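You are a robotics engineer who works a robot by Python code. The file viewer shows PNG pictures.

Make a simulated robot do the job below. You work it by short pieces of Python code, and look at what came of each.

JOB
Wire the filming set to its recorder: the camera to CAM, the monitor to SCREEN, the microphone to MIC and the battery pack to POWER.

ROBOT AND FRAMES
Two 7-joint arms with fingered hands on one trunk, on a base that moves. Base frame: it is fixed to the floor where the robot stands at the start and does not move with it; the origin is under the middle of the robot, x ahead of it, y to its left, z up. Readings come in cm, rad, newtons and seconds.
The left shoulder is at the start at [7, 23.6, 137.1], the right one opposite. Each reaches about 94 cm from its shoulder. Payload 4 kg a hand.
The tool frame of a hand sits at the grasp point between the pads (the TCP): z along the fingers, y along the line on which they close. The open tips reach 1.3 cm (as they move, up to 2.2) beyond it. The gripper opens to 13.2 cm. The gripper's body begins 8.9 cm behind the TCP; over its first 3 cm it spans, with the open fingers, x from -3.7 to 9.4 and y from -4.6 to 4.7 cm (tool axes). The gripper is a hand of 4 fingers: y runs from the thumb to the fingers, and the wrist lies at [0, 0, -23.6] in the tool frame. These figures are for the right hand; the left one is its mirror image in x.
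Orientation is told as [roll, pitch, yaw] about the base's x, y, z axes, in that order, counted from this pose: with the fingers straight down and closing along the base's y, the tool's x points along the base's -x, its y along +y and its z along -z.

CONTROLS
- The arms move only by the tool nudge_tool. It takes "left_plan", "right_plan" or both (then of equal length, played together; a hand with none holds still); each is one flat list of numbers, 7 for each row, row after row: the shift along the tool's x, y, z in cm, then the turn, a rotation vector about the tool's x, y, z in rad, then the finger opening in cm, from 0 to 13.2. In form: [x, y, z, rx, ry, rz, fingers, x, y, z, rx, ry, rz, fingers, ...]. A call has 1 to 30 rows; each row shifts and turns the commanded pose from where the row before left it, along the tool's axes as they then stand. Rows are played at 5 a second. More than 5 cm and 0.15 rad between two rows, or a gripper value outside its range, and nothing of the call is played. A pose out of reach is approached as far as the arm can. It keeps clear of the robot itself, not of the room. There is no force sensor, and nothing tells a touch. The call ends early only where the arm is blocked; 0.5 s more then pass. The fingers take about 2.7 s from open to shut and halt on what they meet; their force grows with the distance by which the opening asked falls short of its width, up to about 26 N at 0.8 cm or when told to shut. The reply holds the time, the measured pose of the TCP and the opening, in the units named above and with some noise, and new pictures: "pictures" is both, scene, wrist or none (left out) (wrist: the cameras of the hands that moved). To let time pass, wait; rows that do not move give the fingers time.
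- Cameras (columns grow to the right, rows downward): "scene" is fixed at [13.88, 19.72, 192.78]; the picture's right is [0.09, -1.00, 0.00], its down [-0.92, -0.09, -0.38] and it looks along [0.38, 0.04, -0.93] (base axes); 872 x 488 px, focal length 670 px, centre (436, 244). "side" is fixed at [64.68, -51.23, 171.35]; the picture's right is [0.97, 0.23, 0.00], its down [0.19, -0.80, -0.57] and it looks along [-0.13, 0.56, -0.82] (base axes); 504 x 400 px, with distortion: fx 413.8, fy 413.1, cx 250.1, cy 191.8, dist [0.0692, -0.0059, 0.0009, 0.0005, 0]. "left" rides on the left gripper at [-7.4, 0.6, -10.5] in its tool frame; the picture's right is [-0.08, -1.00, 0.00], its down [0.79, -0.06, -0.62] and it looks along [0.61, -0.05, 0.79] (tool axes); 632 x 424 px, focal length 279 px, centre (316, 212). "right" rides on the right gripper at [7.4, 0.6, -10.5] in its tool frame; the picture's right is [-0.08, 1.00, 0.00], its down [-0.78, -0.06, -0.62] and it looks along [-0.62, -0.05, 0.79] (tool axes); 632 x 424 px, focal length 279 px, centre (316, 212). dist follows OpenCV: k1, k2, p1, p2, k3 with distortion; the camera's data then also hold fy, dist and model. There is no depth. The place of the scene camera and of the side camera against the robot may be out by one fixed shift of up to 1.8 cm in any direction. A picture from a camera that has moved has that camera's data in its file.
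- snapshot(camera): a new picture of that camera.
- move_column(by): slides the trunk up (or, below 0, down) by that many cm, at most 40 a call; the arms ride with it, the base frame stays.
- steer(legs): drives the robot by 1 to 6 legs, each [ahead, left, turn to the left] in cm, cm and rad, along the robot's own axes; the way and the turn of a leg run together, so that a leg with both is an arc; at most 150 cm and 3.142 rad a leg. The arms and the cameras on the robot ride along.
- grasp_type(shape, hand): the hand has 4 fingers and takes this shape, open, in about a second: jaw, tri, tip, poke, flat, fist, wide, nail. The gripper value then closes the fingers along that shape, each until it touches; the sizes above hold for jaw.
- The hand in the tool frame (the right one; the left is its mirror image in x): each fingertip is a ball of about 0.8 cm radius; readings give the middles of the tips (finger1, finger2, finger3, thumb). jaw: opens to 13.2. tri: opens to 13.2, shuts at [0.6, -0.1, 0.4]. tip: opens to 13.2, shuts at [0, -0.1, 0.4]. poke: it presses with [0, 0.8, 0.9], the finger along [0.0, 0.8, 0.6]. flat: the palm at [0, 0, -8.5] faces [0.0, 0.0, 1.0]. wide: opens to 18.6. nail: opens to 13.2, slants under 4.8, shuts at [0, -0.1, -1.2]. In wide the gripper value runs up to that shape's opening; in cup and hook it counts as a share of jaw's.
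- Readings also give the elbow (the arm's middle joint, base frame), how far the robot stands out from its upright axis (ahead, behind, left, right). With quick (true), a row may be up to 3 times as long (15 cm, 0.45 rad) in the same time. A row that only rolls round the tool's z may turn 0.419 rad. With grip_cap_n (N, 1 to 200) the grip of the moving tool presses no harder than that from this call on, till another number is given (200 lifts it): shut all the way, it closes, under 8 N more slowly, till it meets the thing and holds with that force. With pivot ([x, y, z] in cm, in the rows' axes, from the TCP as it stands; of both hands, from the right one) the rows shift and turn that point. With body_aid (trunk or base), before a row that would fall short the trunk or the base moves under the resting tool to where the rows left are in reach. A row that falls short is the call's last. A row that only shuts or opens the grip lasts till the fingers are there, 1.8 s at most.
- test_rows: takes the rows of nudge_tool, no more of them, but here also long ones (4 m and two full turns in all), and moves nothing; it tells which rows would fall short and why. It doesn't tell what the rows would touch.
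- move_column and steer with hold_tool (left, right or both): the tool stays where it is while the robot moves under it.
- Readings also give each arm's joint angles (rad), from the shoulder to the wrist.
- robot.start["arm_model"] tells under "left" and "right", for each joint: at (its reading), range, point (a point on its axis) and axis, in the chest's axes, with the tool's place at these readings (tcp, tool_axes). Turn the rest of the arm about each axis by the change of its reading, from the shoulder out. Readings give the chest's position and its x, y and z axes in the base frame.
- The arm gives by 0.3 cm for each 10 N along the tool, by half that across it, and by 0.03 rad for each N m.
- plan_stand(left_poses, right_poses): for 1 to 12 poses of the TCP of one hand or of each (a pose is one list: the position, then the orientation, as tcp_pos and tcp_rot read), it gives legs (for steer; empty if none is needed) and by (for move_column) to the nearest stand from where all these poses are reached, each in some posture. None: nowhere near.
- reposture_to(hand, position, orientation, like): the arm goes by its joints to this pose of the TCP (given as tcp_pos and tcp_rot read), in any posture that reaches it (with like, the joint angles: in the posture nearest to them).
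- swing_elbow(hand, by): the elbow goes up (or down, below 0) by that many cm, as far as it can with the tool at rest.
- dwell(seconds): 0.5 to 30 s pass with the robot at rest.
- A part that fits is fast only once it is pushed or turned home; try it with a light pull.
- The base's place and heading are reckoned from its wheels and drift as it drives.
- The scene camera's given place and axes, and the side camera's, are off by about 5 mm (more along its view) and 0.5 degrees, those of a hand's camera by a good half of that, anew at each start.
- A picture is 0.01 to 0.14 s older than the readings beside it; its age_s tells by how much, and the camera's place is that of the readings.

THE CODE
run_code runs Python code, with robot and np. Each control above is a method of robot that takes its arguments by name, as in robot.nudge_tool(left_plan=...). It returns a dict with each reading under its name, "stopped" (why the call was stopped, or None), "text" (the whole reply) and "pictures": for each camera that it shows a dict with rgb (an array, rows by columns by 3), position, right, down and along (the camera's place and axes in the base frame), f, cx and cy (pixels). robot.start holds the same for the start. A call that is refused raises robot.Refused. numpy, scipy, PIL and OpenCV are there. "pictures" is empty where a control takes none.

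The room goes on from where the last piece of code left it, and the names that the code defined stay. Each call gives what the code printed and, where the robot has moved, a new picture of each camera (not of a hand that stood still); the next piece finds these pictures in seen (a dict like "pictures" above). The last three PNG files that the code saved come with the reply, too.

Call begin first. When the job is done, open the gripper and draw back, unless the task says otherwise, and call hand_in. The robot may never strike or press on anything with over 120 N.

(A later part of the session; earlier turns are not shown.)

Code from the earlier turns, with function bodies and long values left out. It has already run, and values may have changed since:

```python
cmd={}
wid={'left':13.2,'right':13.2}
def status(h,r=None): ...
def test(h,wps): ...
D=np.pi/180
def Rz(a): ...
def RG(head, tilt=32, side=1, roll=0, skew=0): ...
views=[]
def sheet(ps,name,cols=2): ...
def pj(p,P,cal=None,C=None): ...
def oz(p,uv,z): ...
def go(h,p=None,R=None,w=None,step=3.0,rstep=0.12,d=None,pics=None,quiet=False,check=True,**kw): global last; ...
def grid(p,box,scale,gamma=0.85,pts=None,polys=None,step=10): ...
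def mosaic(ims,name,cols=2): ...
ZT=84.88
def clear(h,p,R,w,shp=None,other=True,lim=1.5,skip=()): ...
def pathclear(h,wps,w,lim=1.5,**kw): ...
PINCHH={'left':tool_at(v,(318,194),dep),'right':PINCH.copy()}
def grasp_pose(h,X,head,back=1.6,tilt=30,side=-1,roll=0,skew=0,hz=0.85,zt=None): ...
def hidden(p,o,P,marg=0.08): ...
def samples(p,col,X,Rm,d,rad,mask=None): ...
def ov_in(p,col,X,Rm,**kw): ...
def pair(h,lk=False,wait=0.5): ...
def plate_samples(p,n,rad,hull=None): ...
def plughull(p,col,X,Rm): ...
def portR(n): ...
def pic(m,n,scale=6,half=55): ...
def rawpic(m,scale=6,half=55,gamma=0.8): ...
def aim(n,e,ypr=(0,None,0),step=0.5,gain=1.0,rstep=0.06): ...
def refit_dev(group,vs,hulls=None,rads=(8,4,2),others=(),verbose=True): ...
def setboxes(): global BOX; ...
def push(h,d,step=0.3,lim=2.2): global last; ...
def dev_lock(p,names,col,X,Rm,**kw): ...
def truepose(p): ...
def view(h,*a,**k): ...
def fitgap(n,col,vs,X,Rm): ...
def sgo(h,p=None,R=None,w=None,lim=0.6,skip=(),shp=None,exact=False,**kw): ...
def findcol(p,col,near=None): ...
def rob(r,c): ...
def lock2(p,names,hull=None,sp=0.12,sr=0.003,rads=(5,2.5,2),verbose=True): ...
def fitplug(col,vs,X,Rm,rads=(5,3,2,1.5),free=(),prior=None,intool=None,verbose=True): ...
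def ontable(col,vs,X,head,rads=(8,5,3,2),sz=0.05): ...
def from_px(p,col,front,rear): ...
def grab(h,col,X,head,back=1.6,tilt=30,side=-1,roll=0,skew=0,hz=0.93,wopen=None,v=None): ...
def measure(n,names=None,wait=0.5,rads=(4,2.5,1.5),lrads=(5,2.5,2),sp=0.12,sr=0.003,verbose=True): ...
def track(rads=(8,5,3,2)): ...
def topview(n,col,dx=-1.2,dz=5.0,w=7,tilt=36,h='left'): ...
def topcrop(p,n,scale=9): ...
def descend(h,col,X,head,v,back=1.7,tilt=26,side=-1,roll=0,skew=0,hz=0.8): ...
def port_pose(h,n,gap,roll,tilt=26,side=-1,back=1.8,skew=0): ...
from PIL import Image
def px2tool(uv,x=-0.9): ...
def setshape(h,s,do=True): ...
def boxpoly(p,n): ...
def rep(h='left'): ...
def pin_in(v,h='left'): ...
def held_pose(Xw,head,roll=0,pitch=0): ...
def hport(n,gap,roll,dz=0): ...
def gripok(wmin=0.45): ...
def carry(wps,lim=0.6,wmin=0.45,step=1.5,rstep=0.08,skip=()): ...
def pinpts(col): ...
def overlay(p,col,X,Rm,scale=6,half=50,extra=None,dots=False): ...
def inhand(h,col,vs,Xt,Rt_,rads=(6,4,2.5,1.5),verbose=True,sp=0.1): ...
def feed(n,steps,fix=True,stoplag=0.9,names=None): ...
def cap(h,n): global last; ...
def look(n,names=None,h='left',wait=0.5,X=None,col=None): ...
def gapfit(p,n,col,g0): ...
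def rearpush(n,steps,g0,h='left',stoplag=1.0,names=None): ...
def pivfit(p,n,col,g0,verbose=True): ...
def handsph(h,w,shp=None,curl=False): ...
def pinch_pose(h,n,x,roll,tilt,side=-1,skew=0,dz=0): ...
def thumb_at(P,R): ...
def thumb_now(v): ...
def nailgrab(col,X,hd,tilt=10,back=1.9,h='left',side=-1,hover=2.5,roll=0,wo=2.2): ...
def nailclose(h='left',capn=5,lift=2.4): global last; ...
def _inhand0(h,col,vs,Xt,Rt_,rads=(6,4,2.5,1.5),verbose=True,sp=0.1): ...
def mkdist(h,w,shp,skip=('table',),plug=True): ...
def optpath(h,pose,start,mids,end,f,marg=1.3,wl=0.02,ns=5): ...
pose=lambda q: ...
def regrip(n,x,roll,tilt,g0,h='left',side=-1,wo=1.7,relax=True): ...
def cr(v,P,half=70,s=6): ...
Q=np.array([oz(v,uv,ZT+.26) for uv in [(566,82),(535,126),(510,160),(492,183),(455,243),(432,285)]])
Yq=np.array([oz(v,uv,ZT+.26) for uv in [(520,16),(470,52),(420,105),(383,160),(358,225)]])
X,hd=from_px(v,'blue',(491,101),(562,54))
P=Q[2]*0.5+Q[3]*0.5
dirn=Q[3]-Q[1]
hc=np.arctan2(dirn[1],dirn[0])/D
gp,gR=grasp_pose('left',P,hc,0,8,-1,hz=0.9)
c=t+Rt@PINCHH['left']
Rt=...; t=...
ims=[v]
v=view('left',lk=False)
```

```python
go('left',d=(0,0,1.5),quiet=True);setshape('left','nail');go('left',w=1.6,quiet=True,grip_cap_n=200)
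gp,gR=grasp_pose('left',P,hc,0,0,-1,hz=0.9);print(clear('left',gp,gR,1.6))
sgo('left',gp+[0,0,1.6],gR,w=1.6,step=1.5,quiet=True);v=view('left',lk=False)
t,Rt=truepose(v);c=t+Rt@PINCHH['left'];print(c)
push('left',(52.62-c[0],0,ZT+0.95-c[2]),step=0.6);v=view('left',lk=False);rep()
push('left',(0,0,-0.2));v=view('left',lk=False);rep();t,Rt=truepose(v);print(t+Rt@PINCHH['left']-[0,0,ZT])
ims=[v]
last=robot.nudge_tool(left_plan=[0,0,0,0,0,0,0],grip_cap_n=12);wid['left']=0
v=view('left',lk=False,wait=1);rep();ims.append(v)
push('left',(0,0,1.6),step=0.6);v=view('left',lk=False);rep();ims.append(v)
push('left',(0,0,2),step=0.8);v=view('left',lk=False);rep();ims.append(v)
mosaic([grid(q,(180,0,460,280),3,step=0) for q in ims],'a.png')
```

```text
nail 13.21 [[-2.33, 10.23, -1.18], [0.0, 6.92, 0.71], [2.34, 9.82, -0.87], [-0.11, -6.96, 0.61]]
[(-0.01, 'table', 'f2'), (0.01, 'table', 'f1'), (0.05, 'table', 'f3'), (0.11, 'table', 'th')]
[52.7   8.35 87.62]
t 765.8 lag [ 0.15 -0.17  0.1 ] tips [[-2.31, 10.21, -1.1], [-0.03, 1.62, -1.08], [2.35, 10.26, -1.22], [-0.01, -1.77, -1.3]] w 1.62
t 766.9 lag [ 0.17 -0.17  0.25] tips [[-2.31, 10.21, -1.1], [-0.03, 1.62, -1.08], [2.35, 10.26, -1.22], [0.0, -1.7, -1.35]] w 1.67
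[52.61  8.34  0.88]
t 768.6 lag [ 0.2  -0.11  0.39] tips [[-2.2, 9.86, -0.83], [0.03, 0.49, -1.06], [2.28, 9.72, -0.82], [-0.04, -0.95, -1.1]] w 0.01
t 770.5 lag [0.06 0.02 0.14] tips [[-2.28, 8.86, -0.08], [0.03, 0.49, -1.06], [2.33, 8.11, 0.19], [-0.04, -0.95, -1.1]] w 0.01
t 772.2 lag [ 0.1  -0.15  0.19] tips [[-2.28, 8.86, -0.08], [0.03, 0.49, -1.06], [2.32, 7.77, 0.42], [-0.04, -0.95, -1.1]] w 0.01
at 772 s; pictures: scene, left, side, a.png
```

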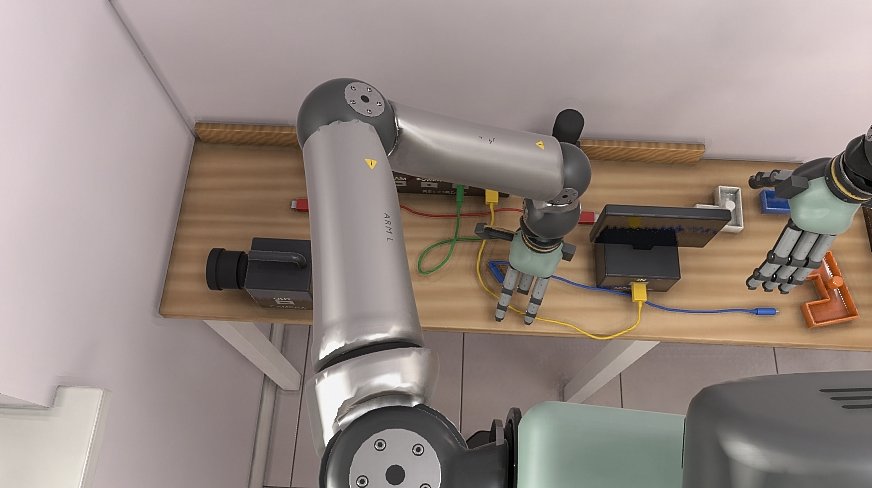

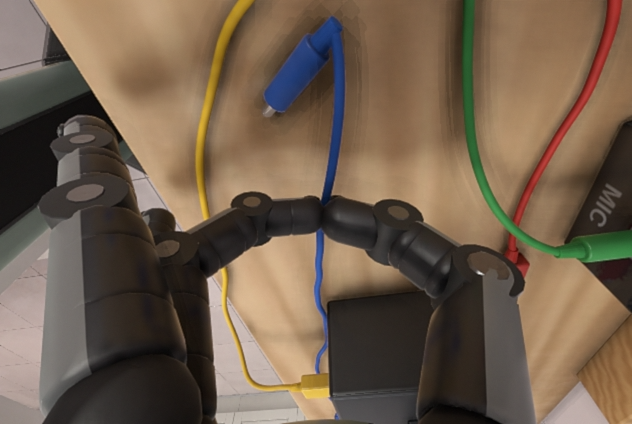

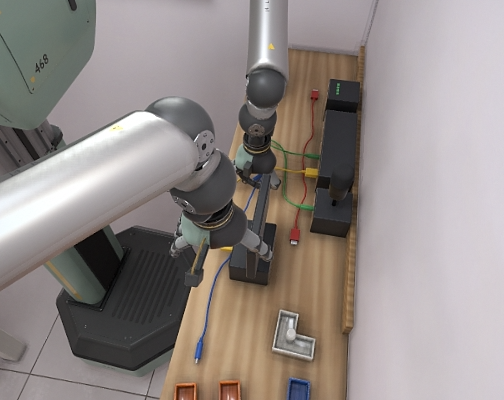

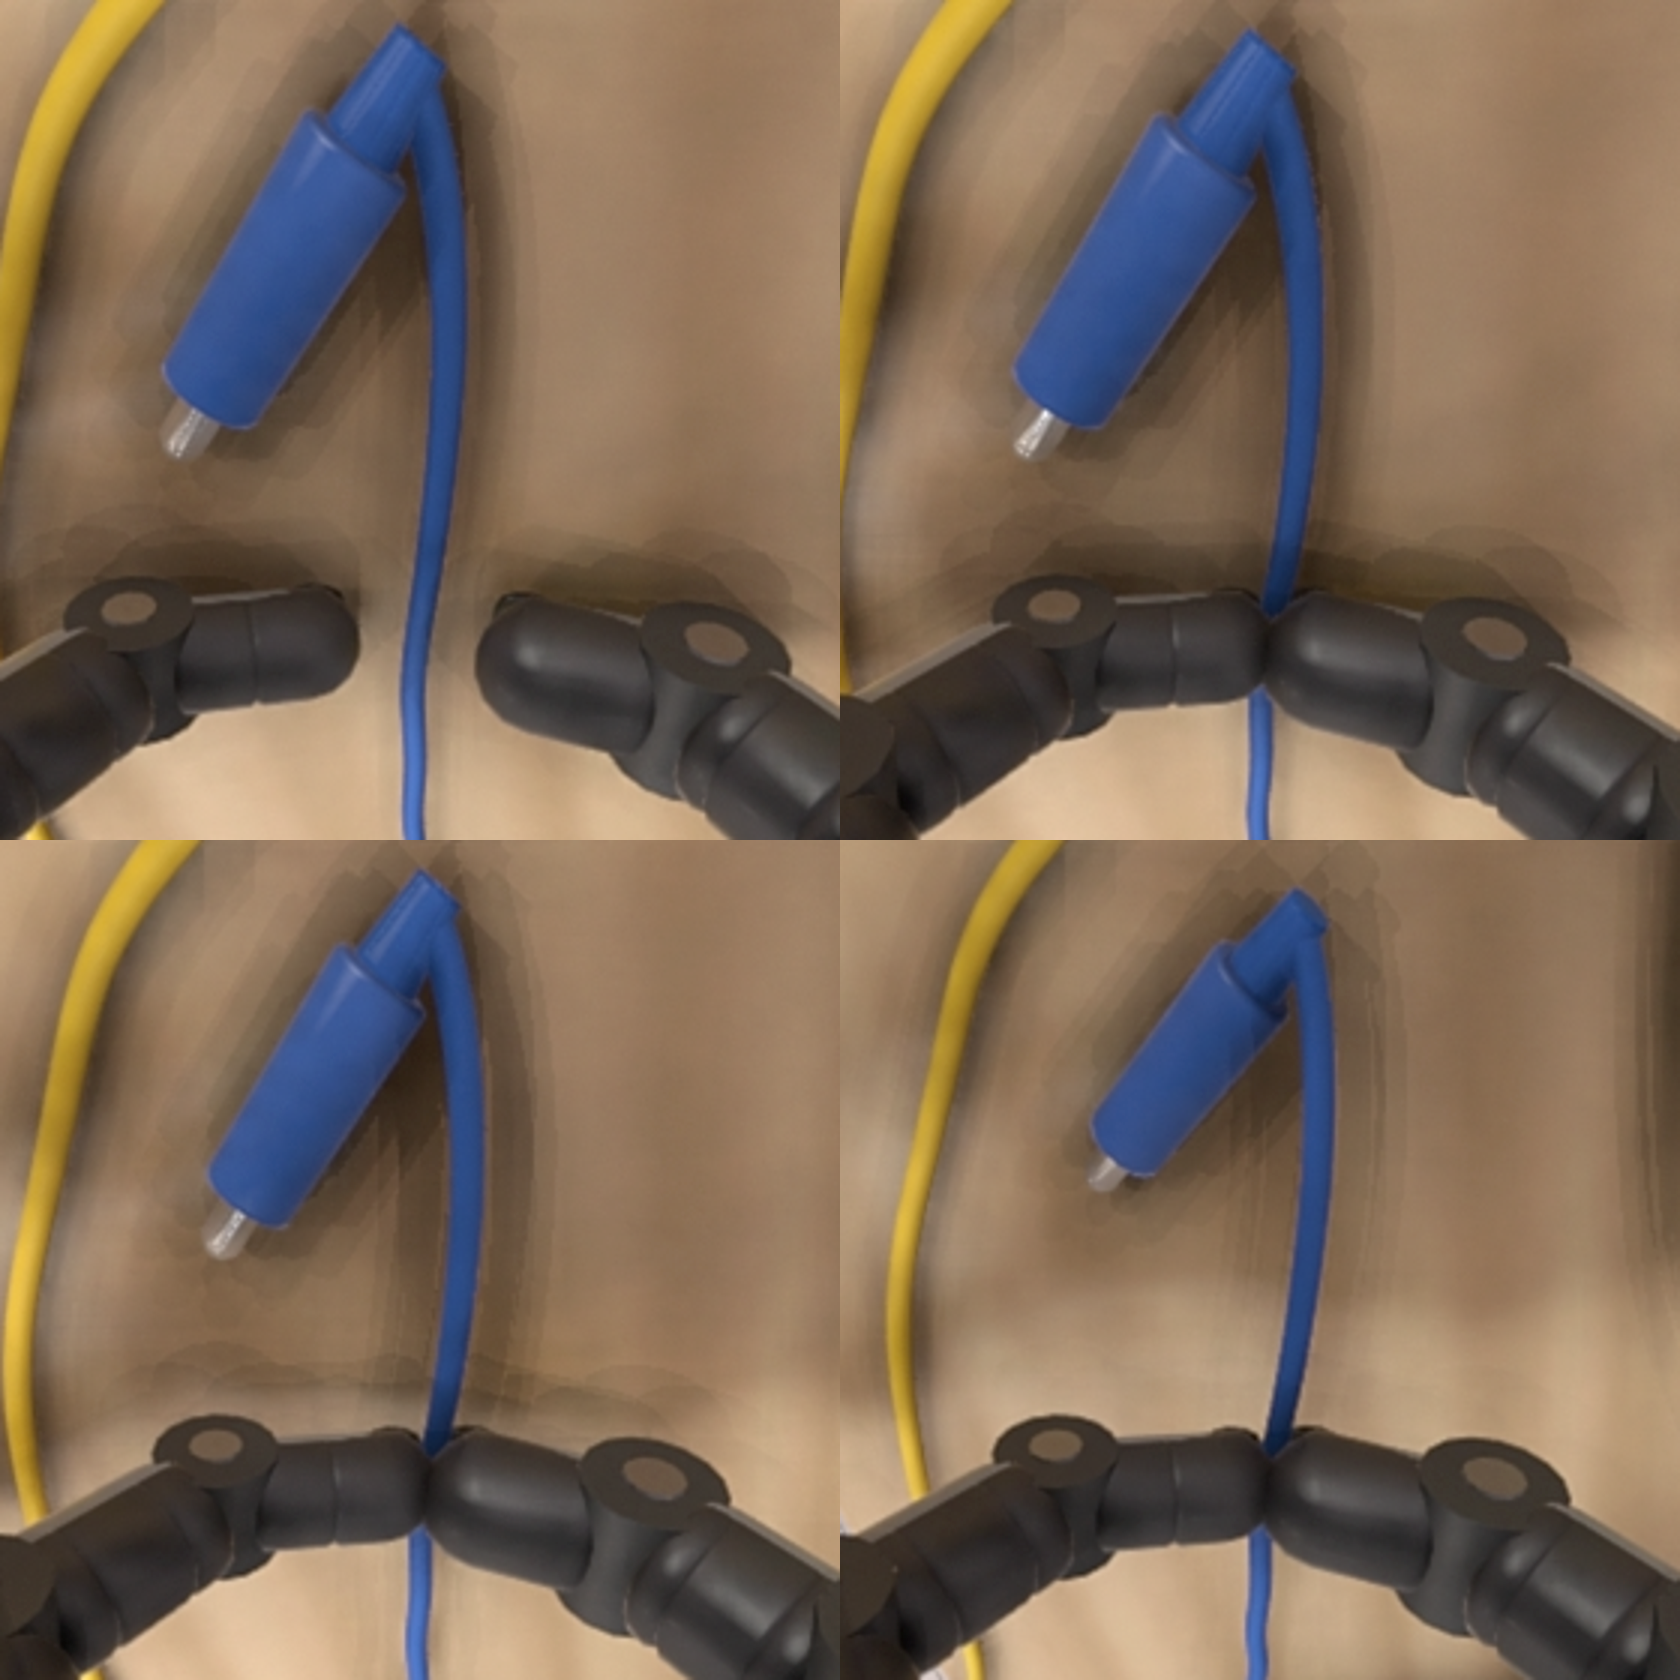

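```python
ims=[]
for k in range(4):
    sgo('left',cmd['left'][0]+[0,0.3,2],step=0.7,quiet=True,shp='curl');v=view('left',lk=False,wait=0.7);ims.append(v);rep()
mosaic([grid(q,(180,0,460,280),3,step=0) for q in ims],'a.png')
```

```text
t 773.9 lag [-0.   -0.12  0.14] tips [[-2.28, 8.86, -0.08], [0.03, 0.49, -1.06], [2.32, 7.77, 0.42], [-0.04, -0.95, -1.1]] w 0.01
t 775.8 lag [ 0.18 -0.13  0.28] tips [[-2.28, 8.86, -0.08], [0.03, 0.49, -1.06], [2.32, 7.77, 0.42], [-0.04, -0.95, -1.1]] w 0.01
t 778.3 lag [0.12 0.01 0.18] tips [[-2.28, 8.86, -0.08], [0.03, 0.49, -1.06], [2.32, 7.77, 0.42], [-0.04, -0.95, -1.1]] w 0.01
t 780.1 lag [0.19 0.03 0.21] tips [[-2.28, 8.86, -0.08], [0.03, 0.49, -1.06], [2.32, 7.77, 0.42], [-0.04, -0.95, -1.1]] w 0.01
at 780 s; pictures: scene, left, side, a.png
```

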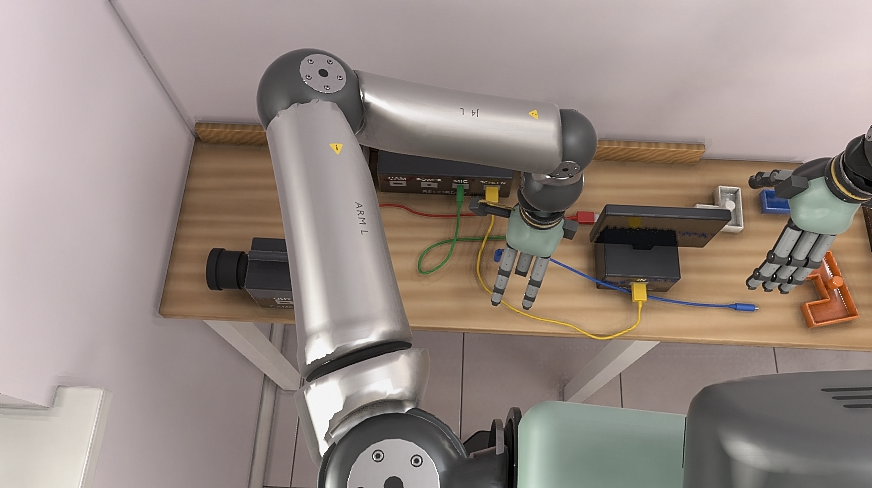

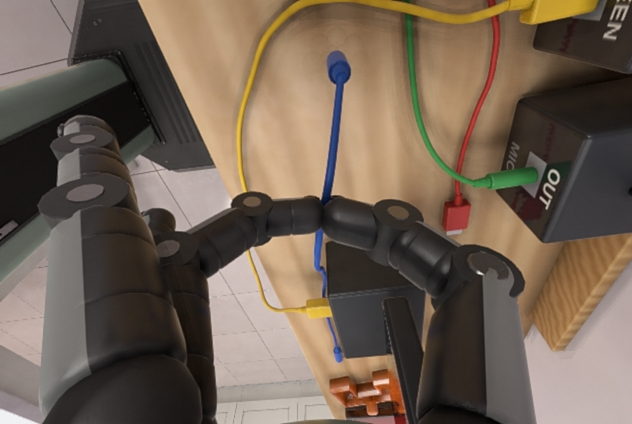

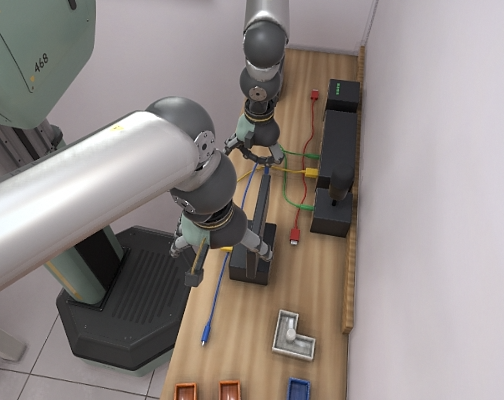

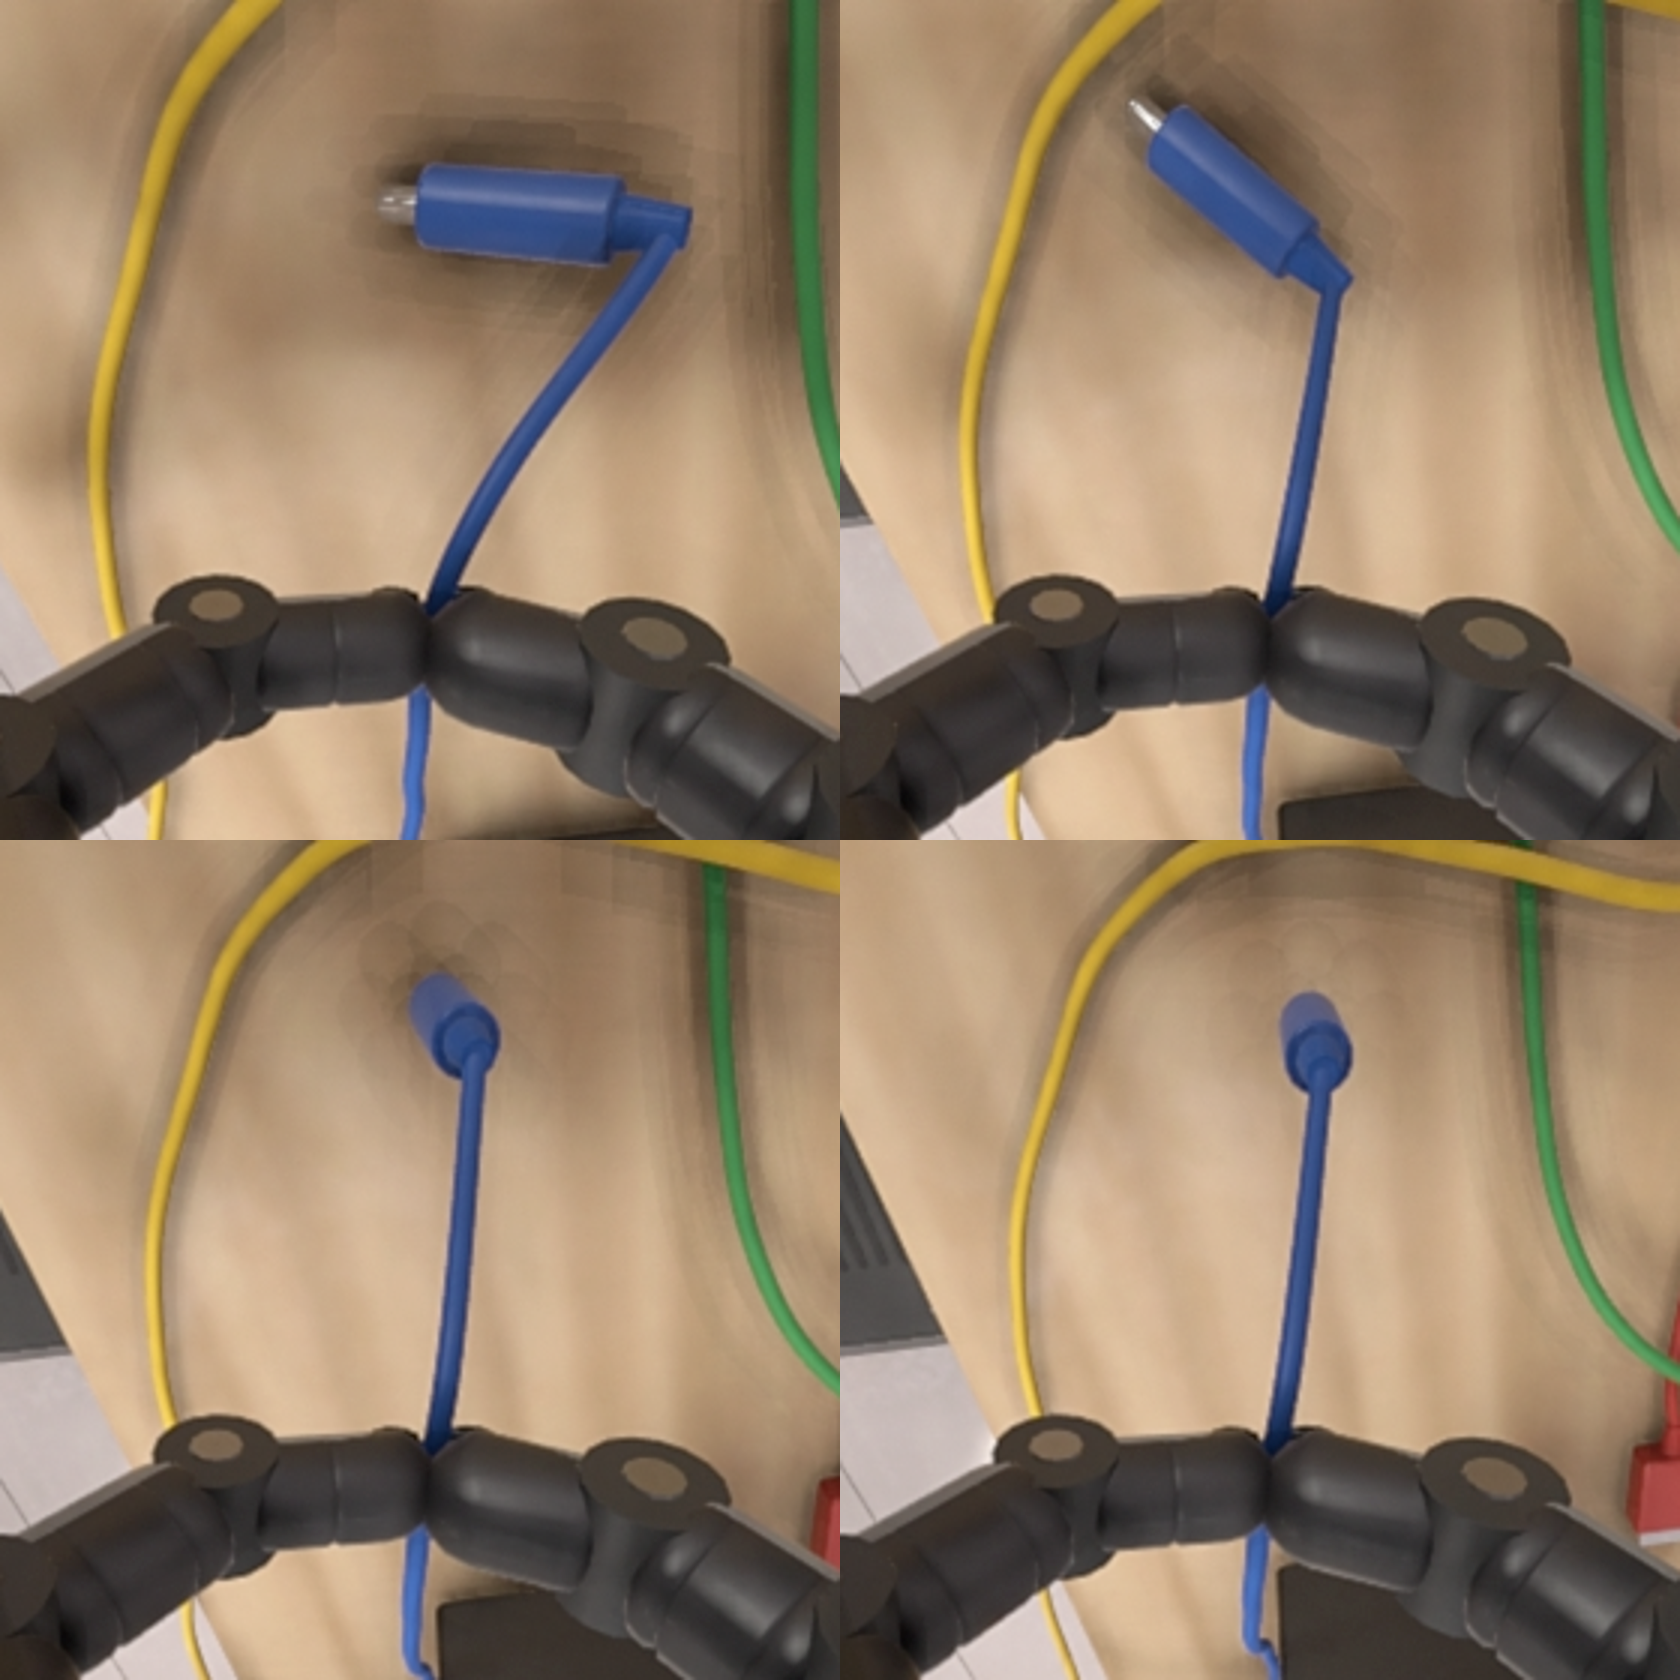

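```python
def pinch_at(h,c,R): return np.array(c,float)-R@PINCHH[h],R
R1=RG(-95,0,-1);R2=RG(-90,0,-1)
wps=[pinch_at('left',(51.5,14,100),R1),pinch_at('left',(50,23,100),R2),pinch_at('left',(49.8,30.5,98),R2),pinch_at('left',(49.8,30.5,94.5),R2),pinch_at('left',(49.8,25.5,88.5),R2)]
print(pathclear('left',wps,0.1,shp='curl'));test('left',wps)
ims=[]
for p_,R_ in wps[:3]:
    go('left',p_,R_,step=1.0,quiet=True);ims.append(view('left',lk=False))
sheet(ims,'a.png',3)
```

```text
[(1.06, 'table', 'f1'), (1.06, 'table', 'f3')]
5 every row is in reach
left fingertips at the last pose, as now bent (base frame): [[41.0, 27.6, 87.7], [49.4, 25.3, 88.7], [42.1, 23.0, 87.2], [50.8, 25.3, 88.8]]
at 788 s; pictures: scene, left, side, a.png
```

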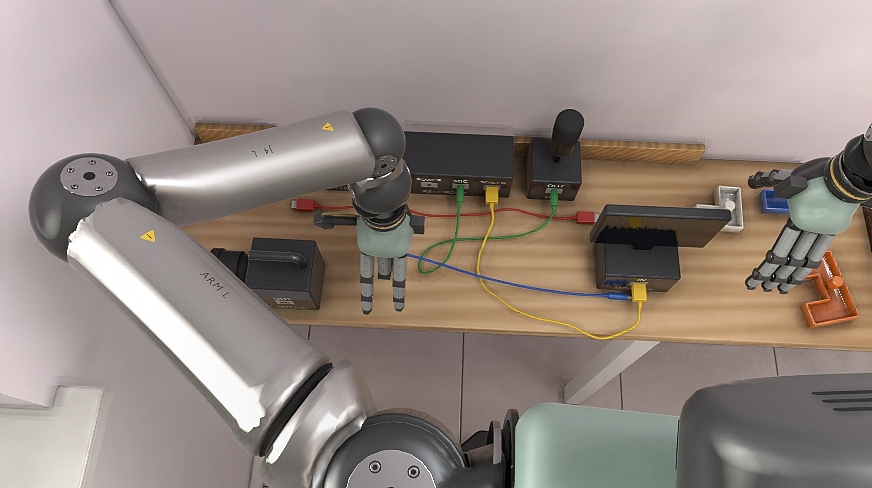

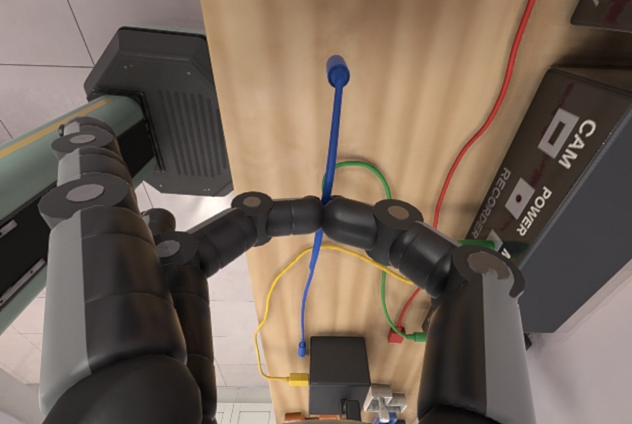

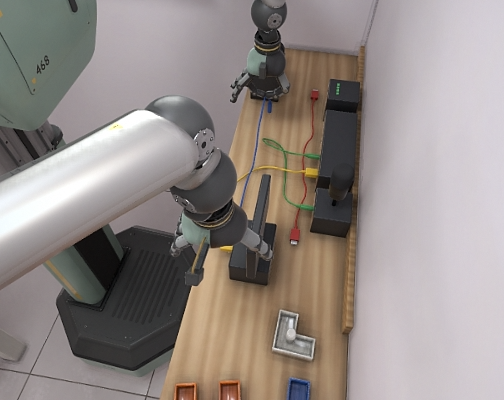

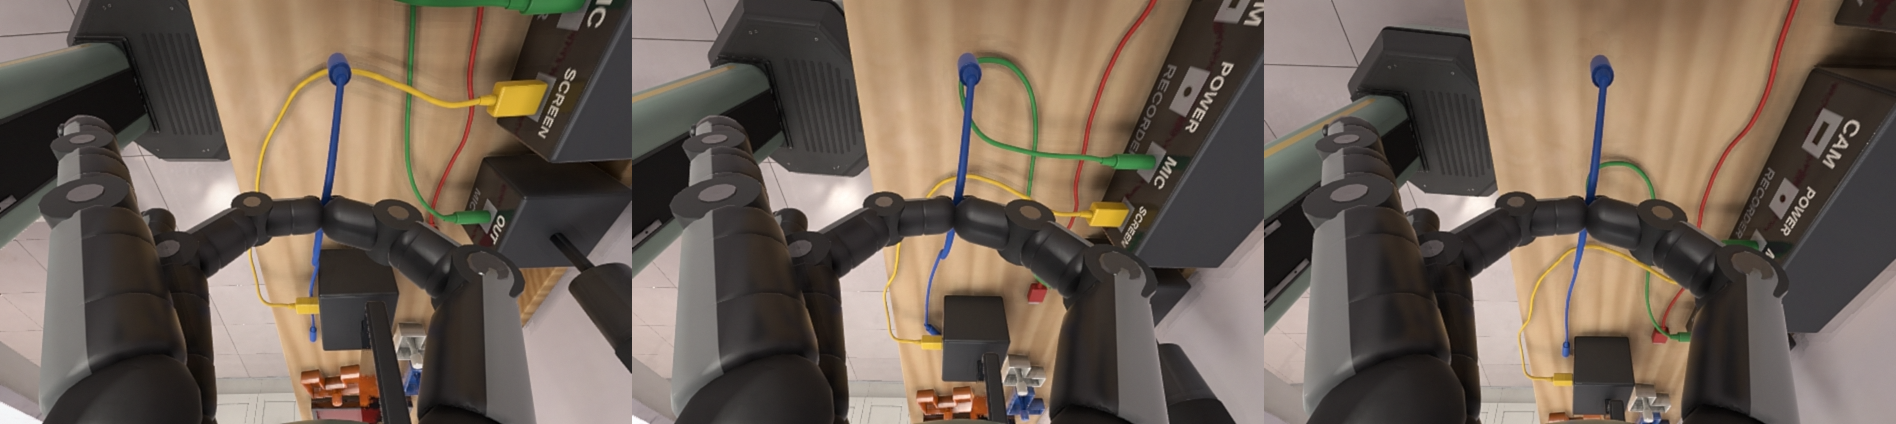

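```python
ims=[]
for c_ in [(49.8,31,95),(49.8,29.5,92.8),(49.8,27.5,90.3),(49.8,26,88.3)]:
    go('left',*pinch_at('left',c_,R2),step=0.6,quiet=True);ims.append(view('left',lk=False))
sheet(ims,'a.png',2)
```

```text
at 797 s; pictures: scene, left, side, a.png
```

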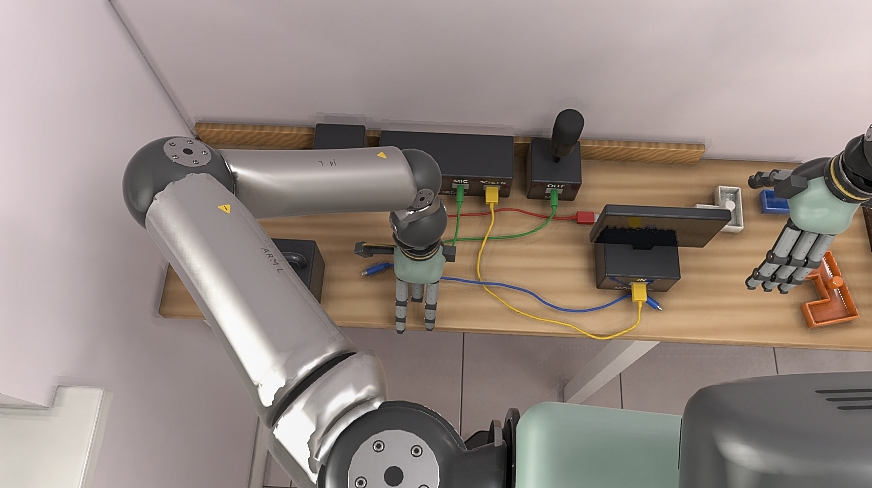

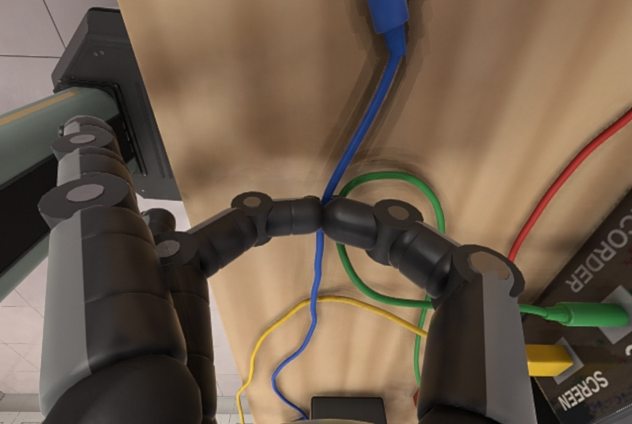

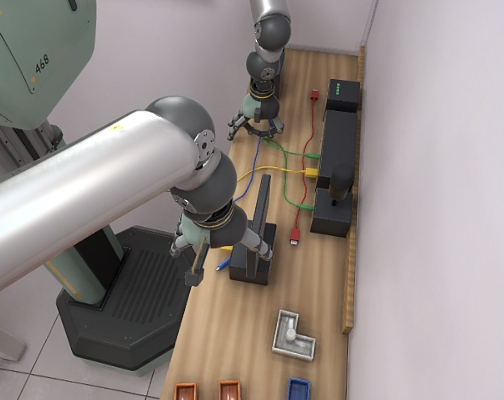

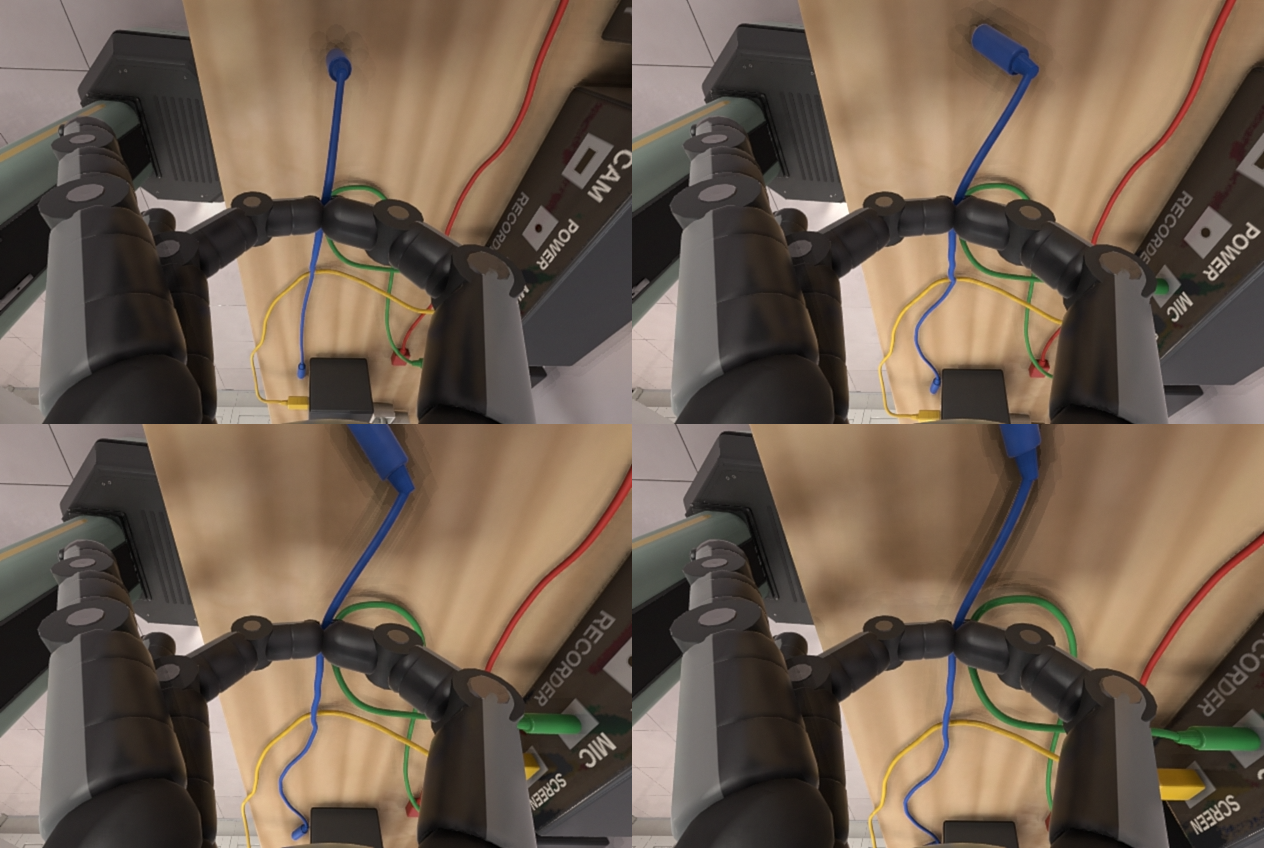

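```python
go('left',d=(0,-0.3,-0.7),quiet=True);go('left',w=2.2,quiet=True,grip_cap_n=200)
go('left',d=(0,0,4),step=1.5,quiet=True);v=view('left',lk=False)
sgo('left',(53,28,103),RG(-45,0,-1),shp='nail',quiet=True);sgo('left',(53,30,103),RG(40,0,-1),shp='nail',quiet=True);sgo('left',(51,33,96),RG(105,5,-1),shp='nail')
v2=view('left',lk=False);sheet([v,v2],'a.png')
```

```text
left t 807.8 pos [50.99 32.87 96.17] rot [-0.003, 0.089, -1.312] w 2.11 err [-0.01 -0.13  0.17] rerr [ 0.1  0.2 -0.2] elb [36.03, 51.07, 138.26] q [1.7, 1.019, -2.061, 2.025, -1.283, -0.133, 2.819]
at 808 s; pictures: scene, left, side, a.png
```

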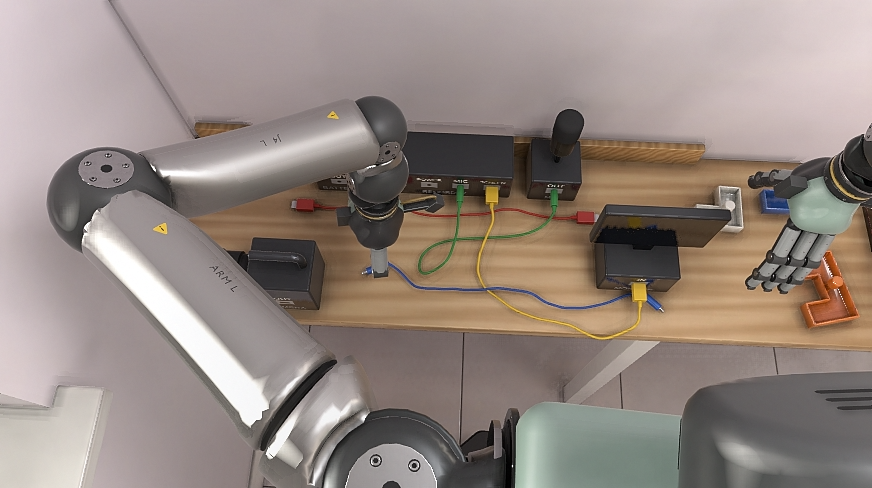

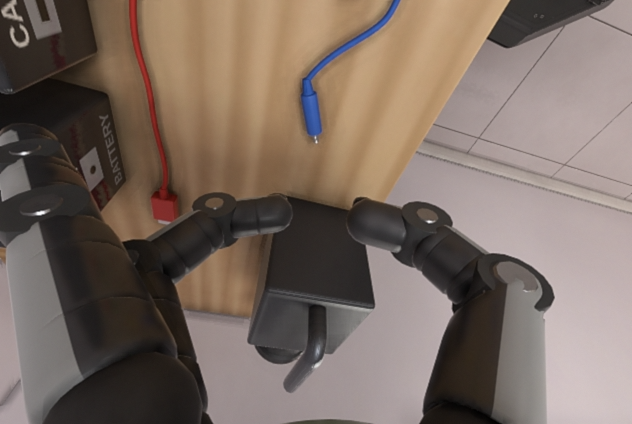

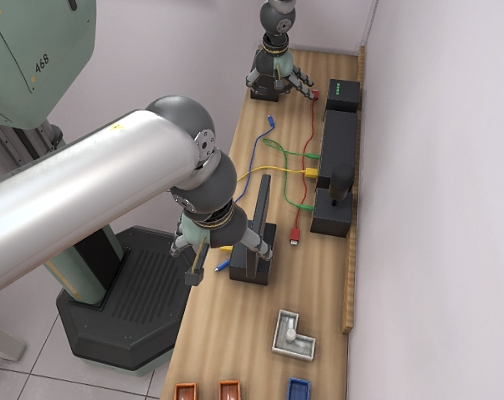

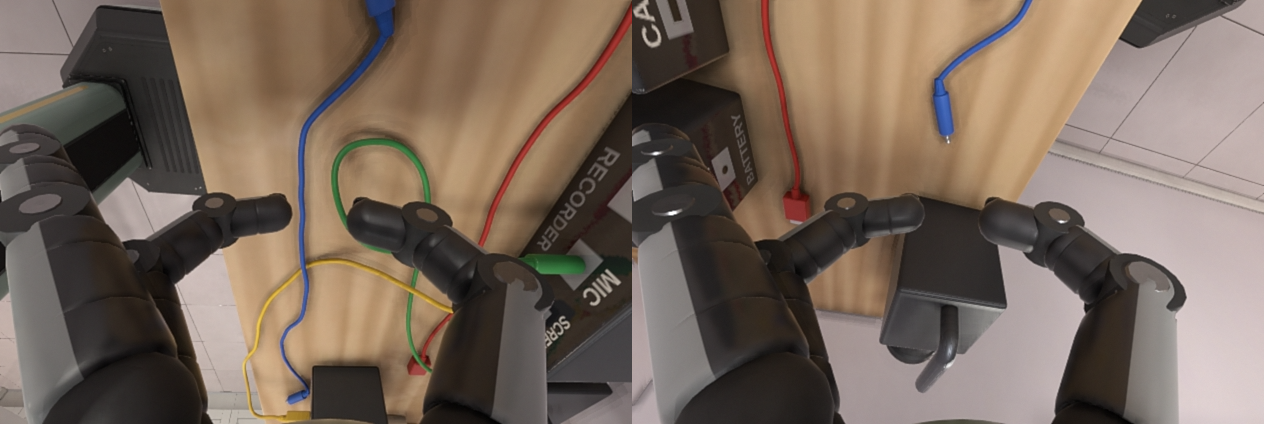

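```python
X,hd=from_px(v2,'blue',(315,133),(309,95));X,hd=ontable('blue',[v2],X,hd)
print([j['range'] for j in robot.start['arm_model']['left']['joints']] if 'joints' in robot.start['arm_model']['left'] else robot.start['arm_model']['left'])
for tilt in (0,10):
    gp,gR=grasp_pose('left',X,hd,1.9,tilt,-1,hz=0.85);print(gp,clear('left',gp,gR,2.2),gp+gR@[-2.3,10.2,-1.1],gp+gR@[2.3,10.2,-1.1]);test('left',[(gp+[0,0,4],gR),(gp,gR)])
```

```text
blue X [50.48 35.   85.46] ypr [117.57  -0.04  -0.  ] n [81] med|r| 0.14 
{'at': [-0.3927, 2.36213, 0.26738, 1.88024, -1.07861, 0.59987, -2.40663], 'range': [[-1.15192, 2.96706], [-0.40143, 2.56563], [-2.56563, 2.56563], [0.03491, 2.51327], [-1.46608, 1.46608], [-2.00713, 2.00713], [-3.00197, 3.00197]], 'point': [[6.58, 16.06, 0.07], [6.58, 23.38, 0.08], [9.4, 30.7, 6.94], [18.99, 47.18, 22.35], [44.11, 38.1, 13.31], [47.11, 41.39, 6.86], [47.14, 41.4, 1.36]], 'axis': [[0.0, -1.0, -0.0012], [0.925, 0.0005, -0.3799], [-0.2702, -0.702, -0.6589], [-0.0131, 0.687, -0.7266], [-0.5506, -0.6115, -0.5682], [-0.7418, 0.6706, -0.0029], [-0.0052, -0.0014, 1.0]], 'slides': [False, False, False, False, False, False, False], 'tcp': [47.23, 41.43, -16.78], 'tool_axes': [[-1.0, 0.0, -0.0052], [0.0, 1.0, 0.0014], [0.0052, 0.0014, -1.0]]}
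[51.35 33.4  84.62] [(-0.06, 'table', 'f2'), (-0.04, 'table', 'f1'), (-0.04, 'table', 'f3'), (0.06, 'table', 'th')] [61.46 36.08 85.72] [59.33 40.16 85.72]
2 every row is in reach
left fingertips at the last pose, as now bent (base frame): [[61.5, 36.0, 86.1], [53.1, 34.2, 85.9], [59.5, 40.2, 86.1], [49.5, 32.4, 86.0]]
[51.26 33.57 84.65] [(-0.44, 'table', 'f1'), (-0.06, 'table', 'f2'), (0.06, 'table', 'th'), (0.36, 'table', 'f3')] [61.44 36.11 85.33] [59.35 40.13 86.13]
2 every row is in reach
left fingertips at the last pose, as now bent (base frame): [[61.5, 36.1, 85.7], [53.1, 34.2, 86.0], [59.5, 40.1, 86.5], [49.6, 32.4, 86.1]]
at 808 s; pictures: scene, side
```

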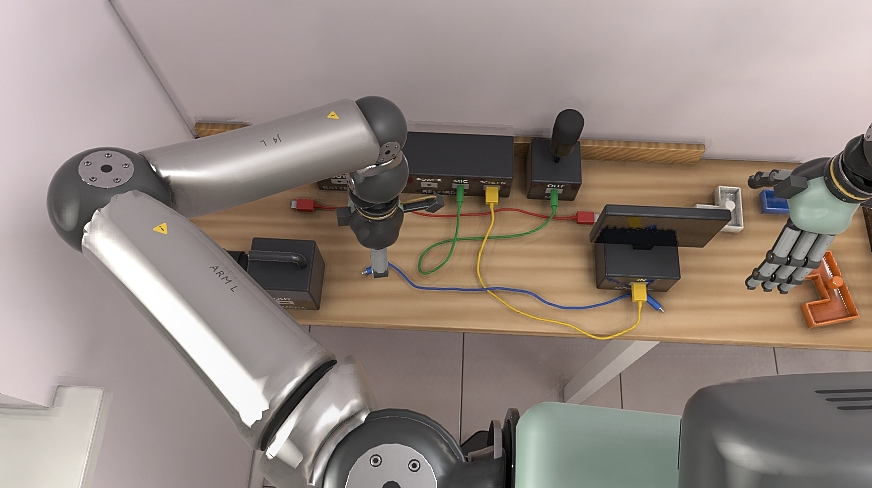

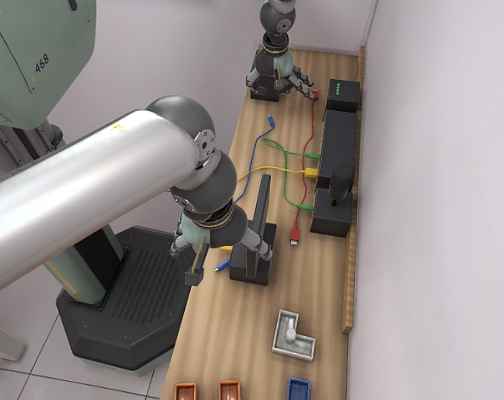

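```python
ims,X,hd=nailgrab('blue',X,hd,tilt=5,back=2.1);mosaic(ims,'a.png');status('left')
v=views[-1];Xf,Rf,df=fitplug('blue',[v],X,Rz(hd),rads=(3,2),free=(0,1),prior=lambda a,b:np.r_[(a[2]-X[2])/0.005,b[2,0]*300])
```

```text
blue X [50.46 35.05 85.44] ypr [117.78   0.27  -0.  ] n [101] med|r| 0.13 
blue X [50.53 35.23 85.46] ypr [117.53   0.23  -0.  ] n [110] med|r| 0.19 
pinch in plug [-2.1   0.01  0.56] lag [ 0.03 -0.04  0.08]
t 812.4 lag [ 0.03 -0.04  0.08] tips [[-2.27, 10.16, -1.25], [-0.04, 1.89, -1.07], [2.3, 10.31, -1.18], [0.01, -2.04, -1.3]] w 2.11
blue X [50.59 34.91 85.4 ] ypr [117.65   0.44  -0.  ] n [112] med|r| 0.22 
pinch in plug [-2.    0.02  0.32]
t 813.4 lag [ 0.1  -0.06  0.28] tips [[-2.24, 10.22, -1.21], [-0.04, 1.89, -1.07], [2.3, 10.31, -1.18], [0.01, -2.04, -1.3]] w 2.27
blue X [50.51 35.13 85.46] ypr [117.56   0.47  -0.  ] n [113] med|r| 0.22 
pinch in plug [-2.13 -0.05  0.33]
t 814.6 lag [ 0.16 -0.07  0.44] tips [[-2.26, 10.22, -1.04], [-0.04, 1.89, -1.07], [2.3, 10.31, -1.18], [-0.02, -2.02, -1.31]] w 2.3
left t 814.6 pos [51.6  33.46 84.74] rot [0.003, 0.082, -1.079] w 2.3 err [ 0.16 -0.07  0.44] rerr [ 0.  -0.5  0. ] elb [37.55, 49.25, 132.06] q [1.408, 0.932, -2.061, 1.77, -1.052, -0.237, 2.885]  
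blue X [50.52 35.13 85.46] ypr [117.47   0.1   -0.  ] n [113] med|r| 0.24 ('dims', array([3.03, 1.15, 1.13, 1.03, 0.38, 0.26]))
at 815 s; pictures: scene, left, side, a.png
```

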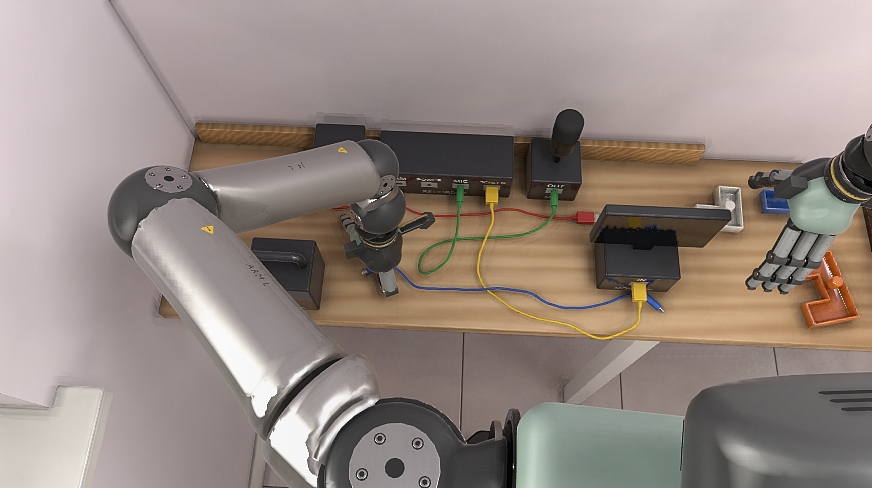

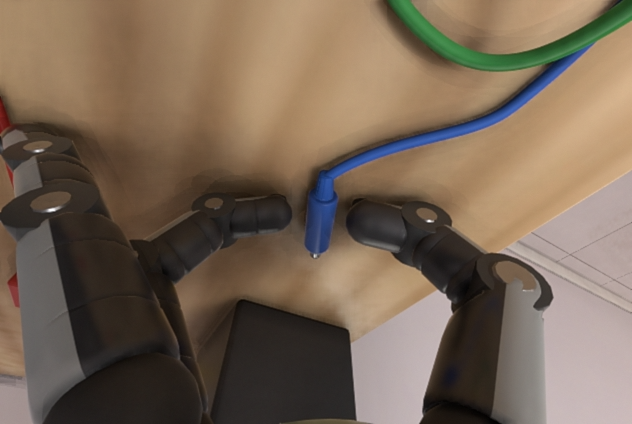

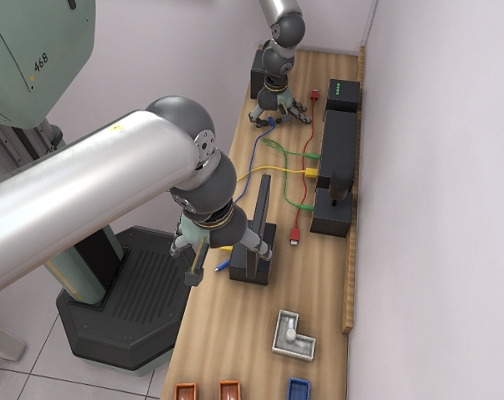

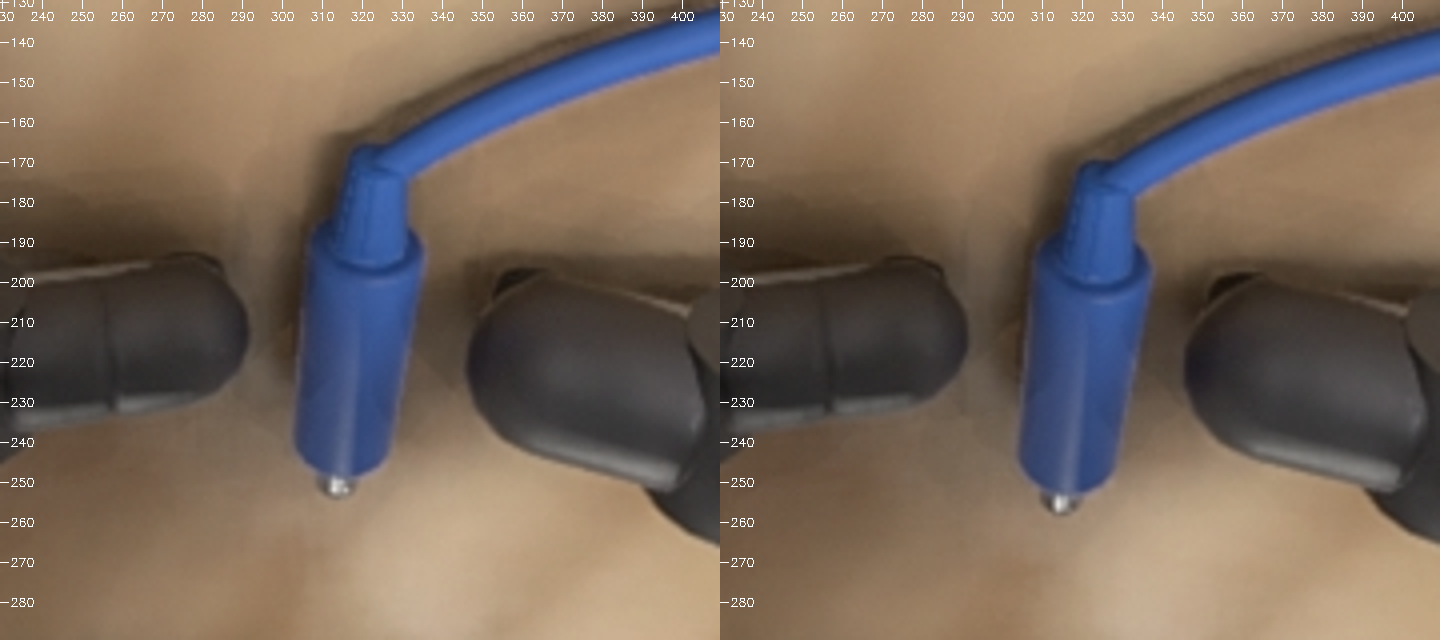

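```python
ims=nailclose();mosaic(ims,'a.png',3)
```

```text
t 815.8 lag [0.2  0.07 0.41] tips [[-2.22, 10.12, -1.03], [-0.04, 1.11, -1.19], [2.2, 9.91, -1.02], [0.0, -1.49, -1.23]] w 0.99
tip [49.92 36.06 85.28] ypr [117.26  -3.04  -0.12] pinch in plug [-2.38 -0.21  0.65] n [87]
t 817.5 lag [ 0.   -0.08  0.28] tips [[-2.37, 8.24, 0.16], [-0.08, 0.98, -1.17], [2.25, 8.25, 0.22], [0.0, -1.49, -1.23]] w 0.71
tip [49.97 35.94 87.63] ypr [117.83   0.99   0.43] pinch in plug [-2.17 -0.17  0.37] n [73]
t 819.5 lag [ 0.01 -0.07  0.27] tips [[-2.37, 8.24, 0.16], [-0.08, 0.98, -1.17], [2.25, 8.25, 0.22], [0.0, -1.49, -1.23]] w 0.71
tip [49.99 35.93 87.63] ypr [117.86   1.32   0.43] pinch in plug [-2.15 -0.16  0.35] n [73]
at 819 s; pictures: scene, left, side, a.png
```

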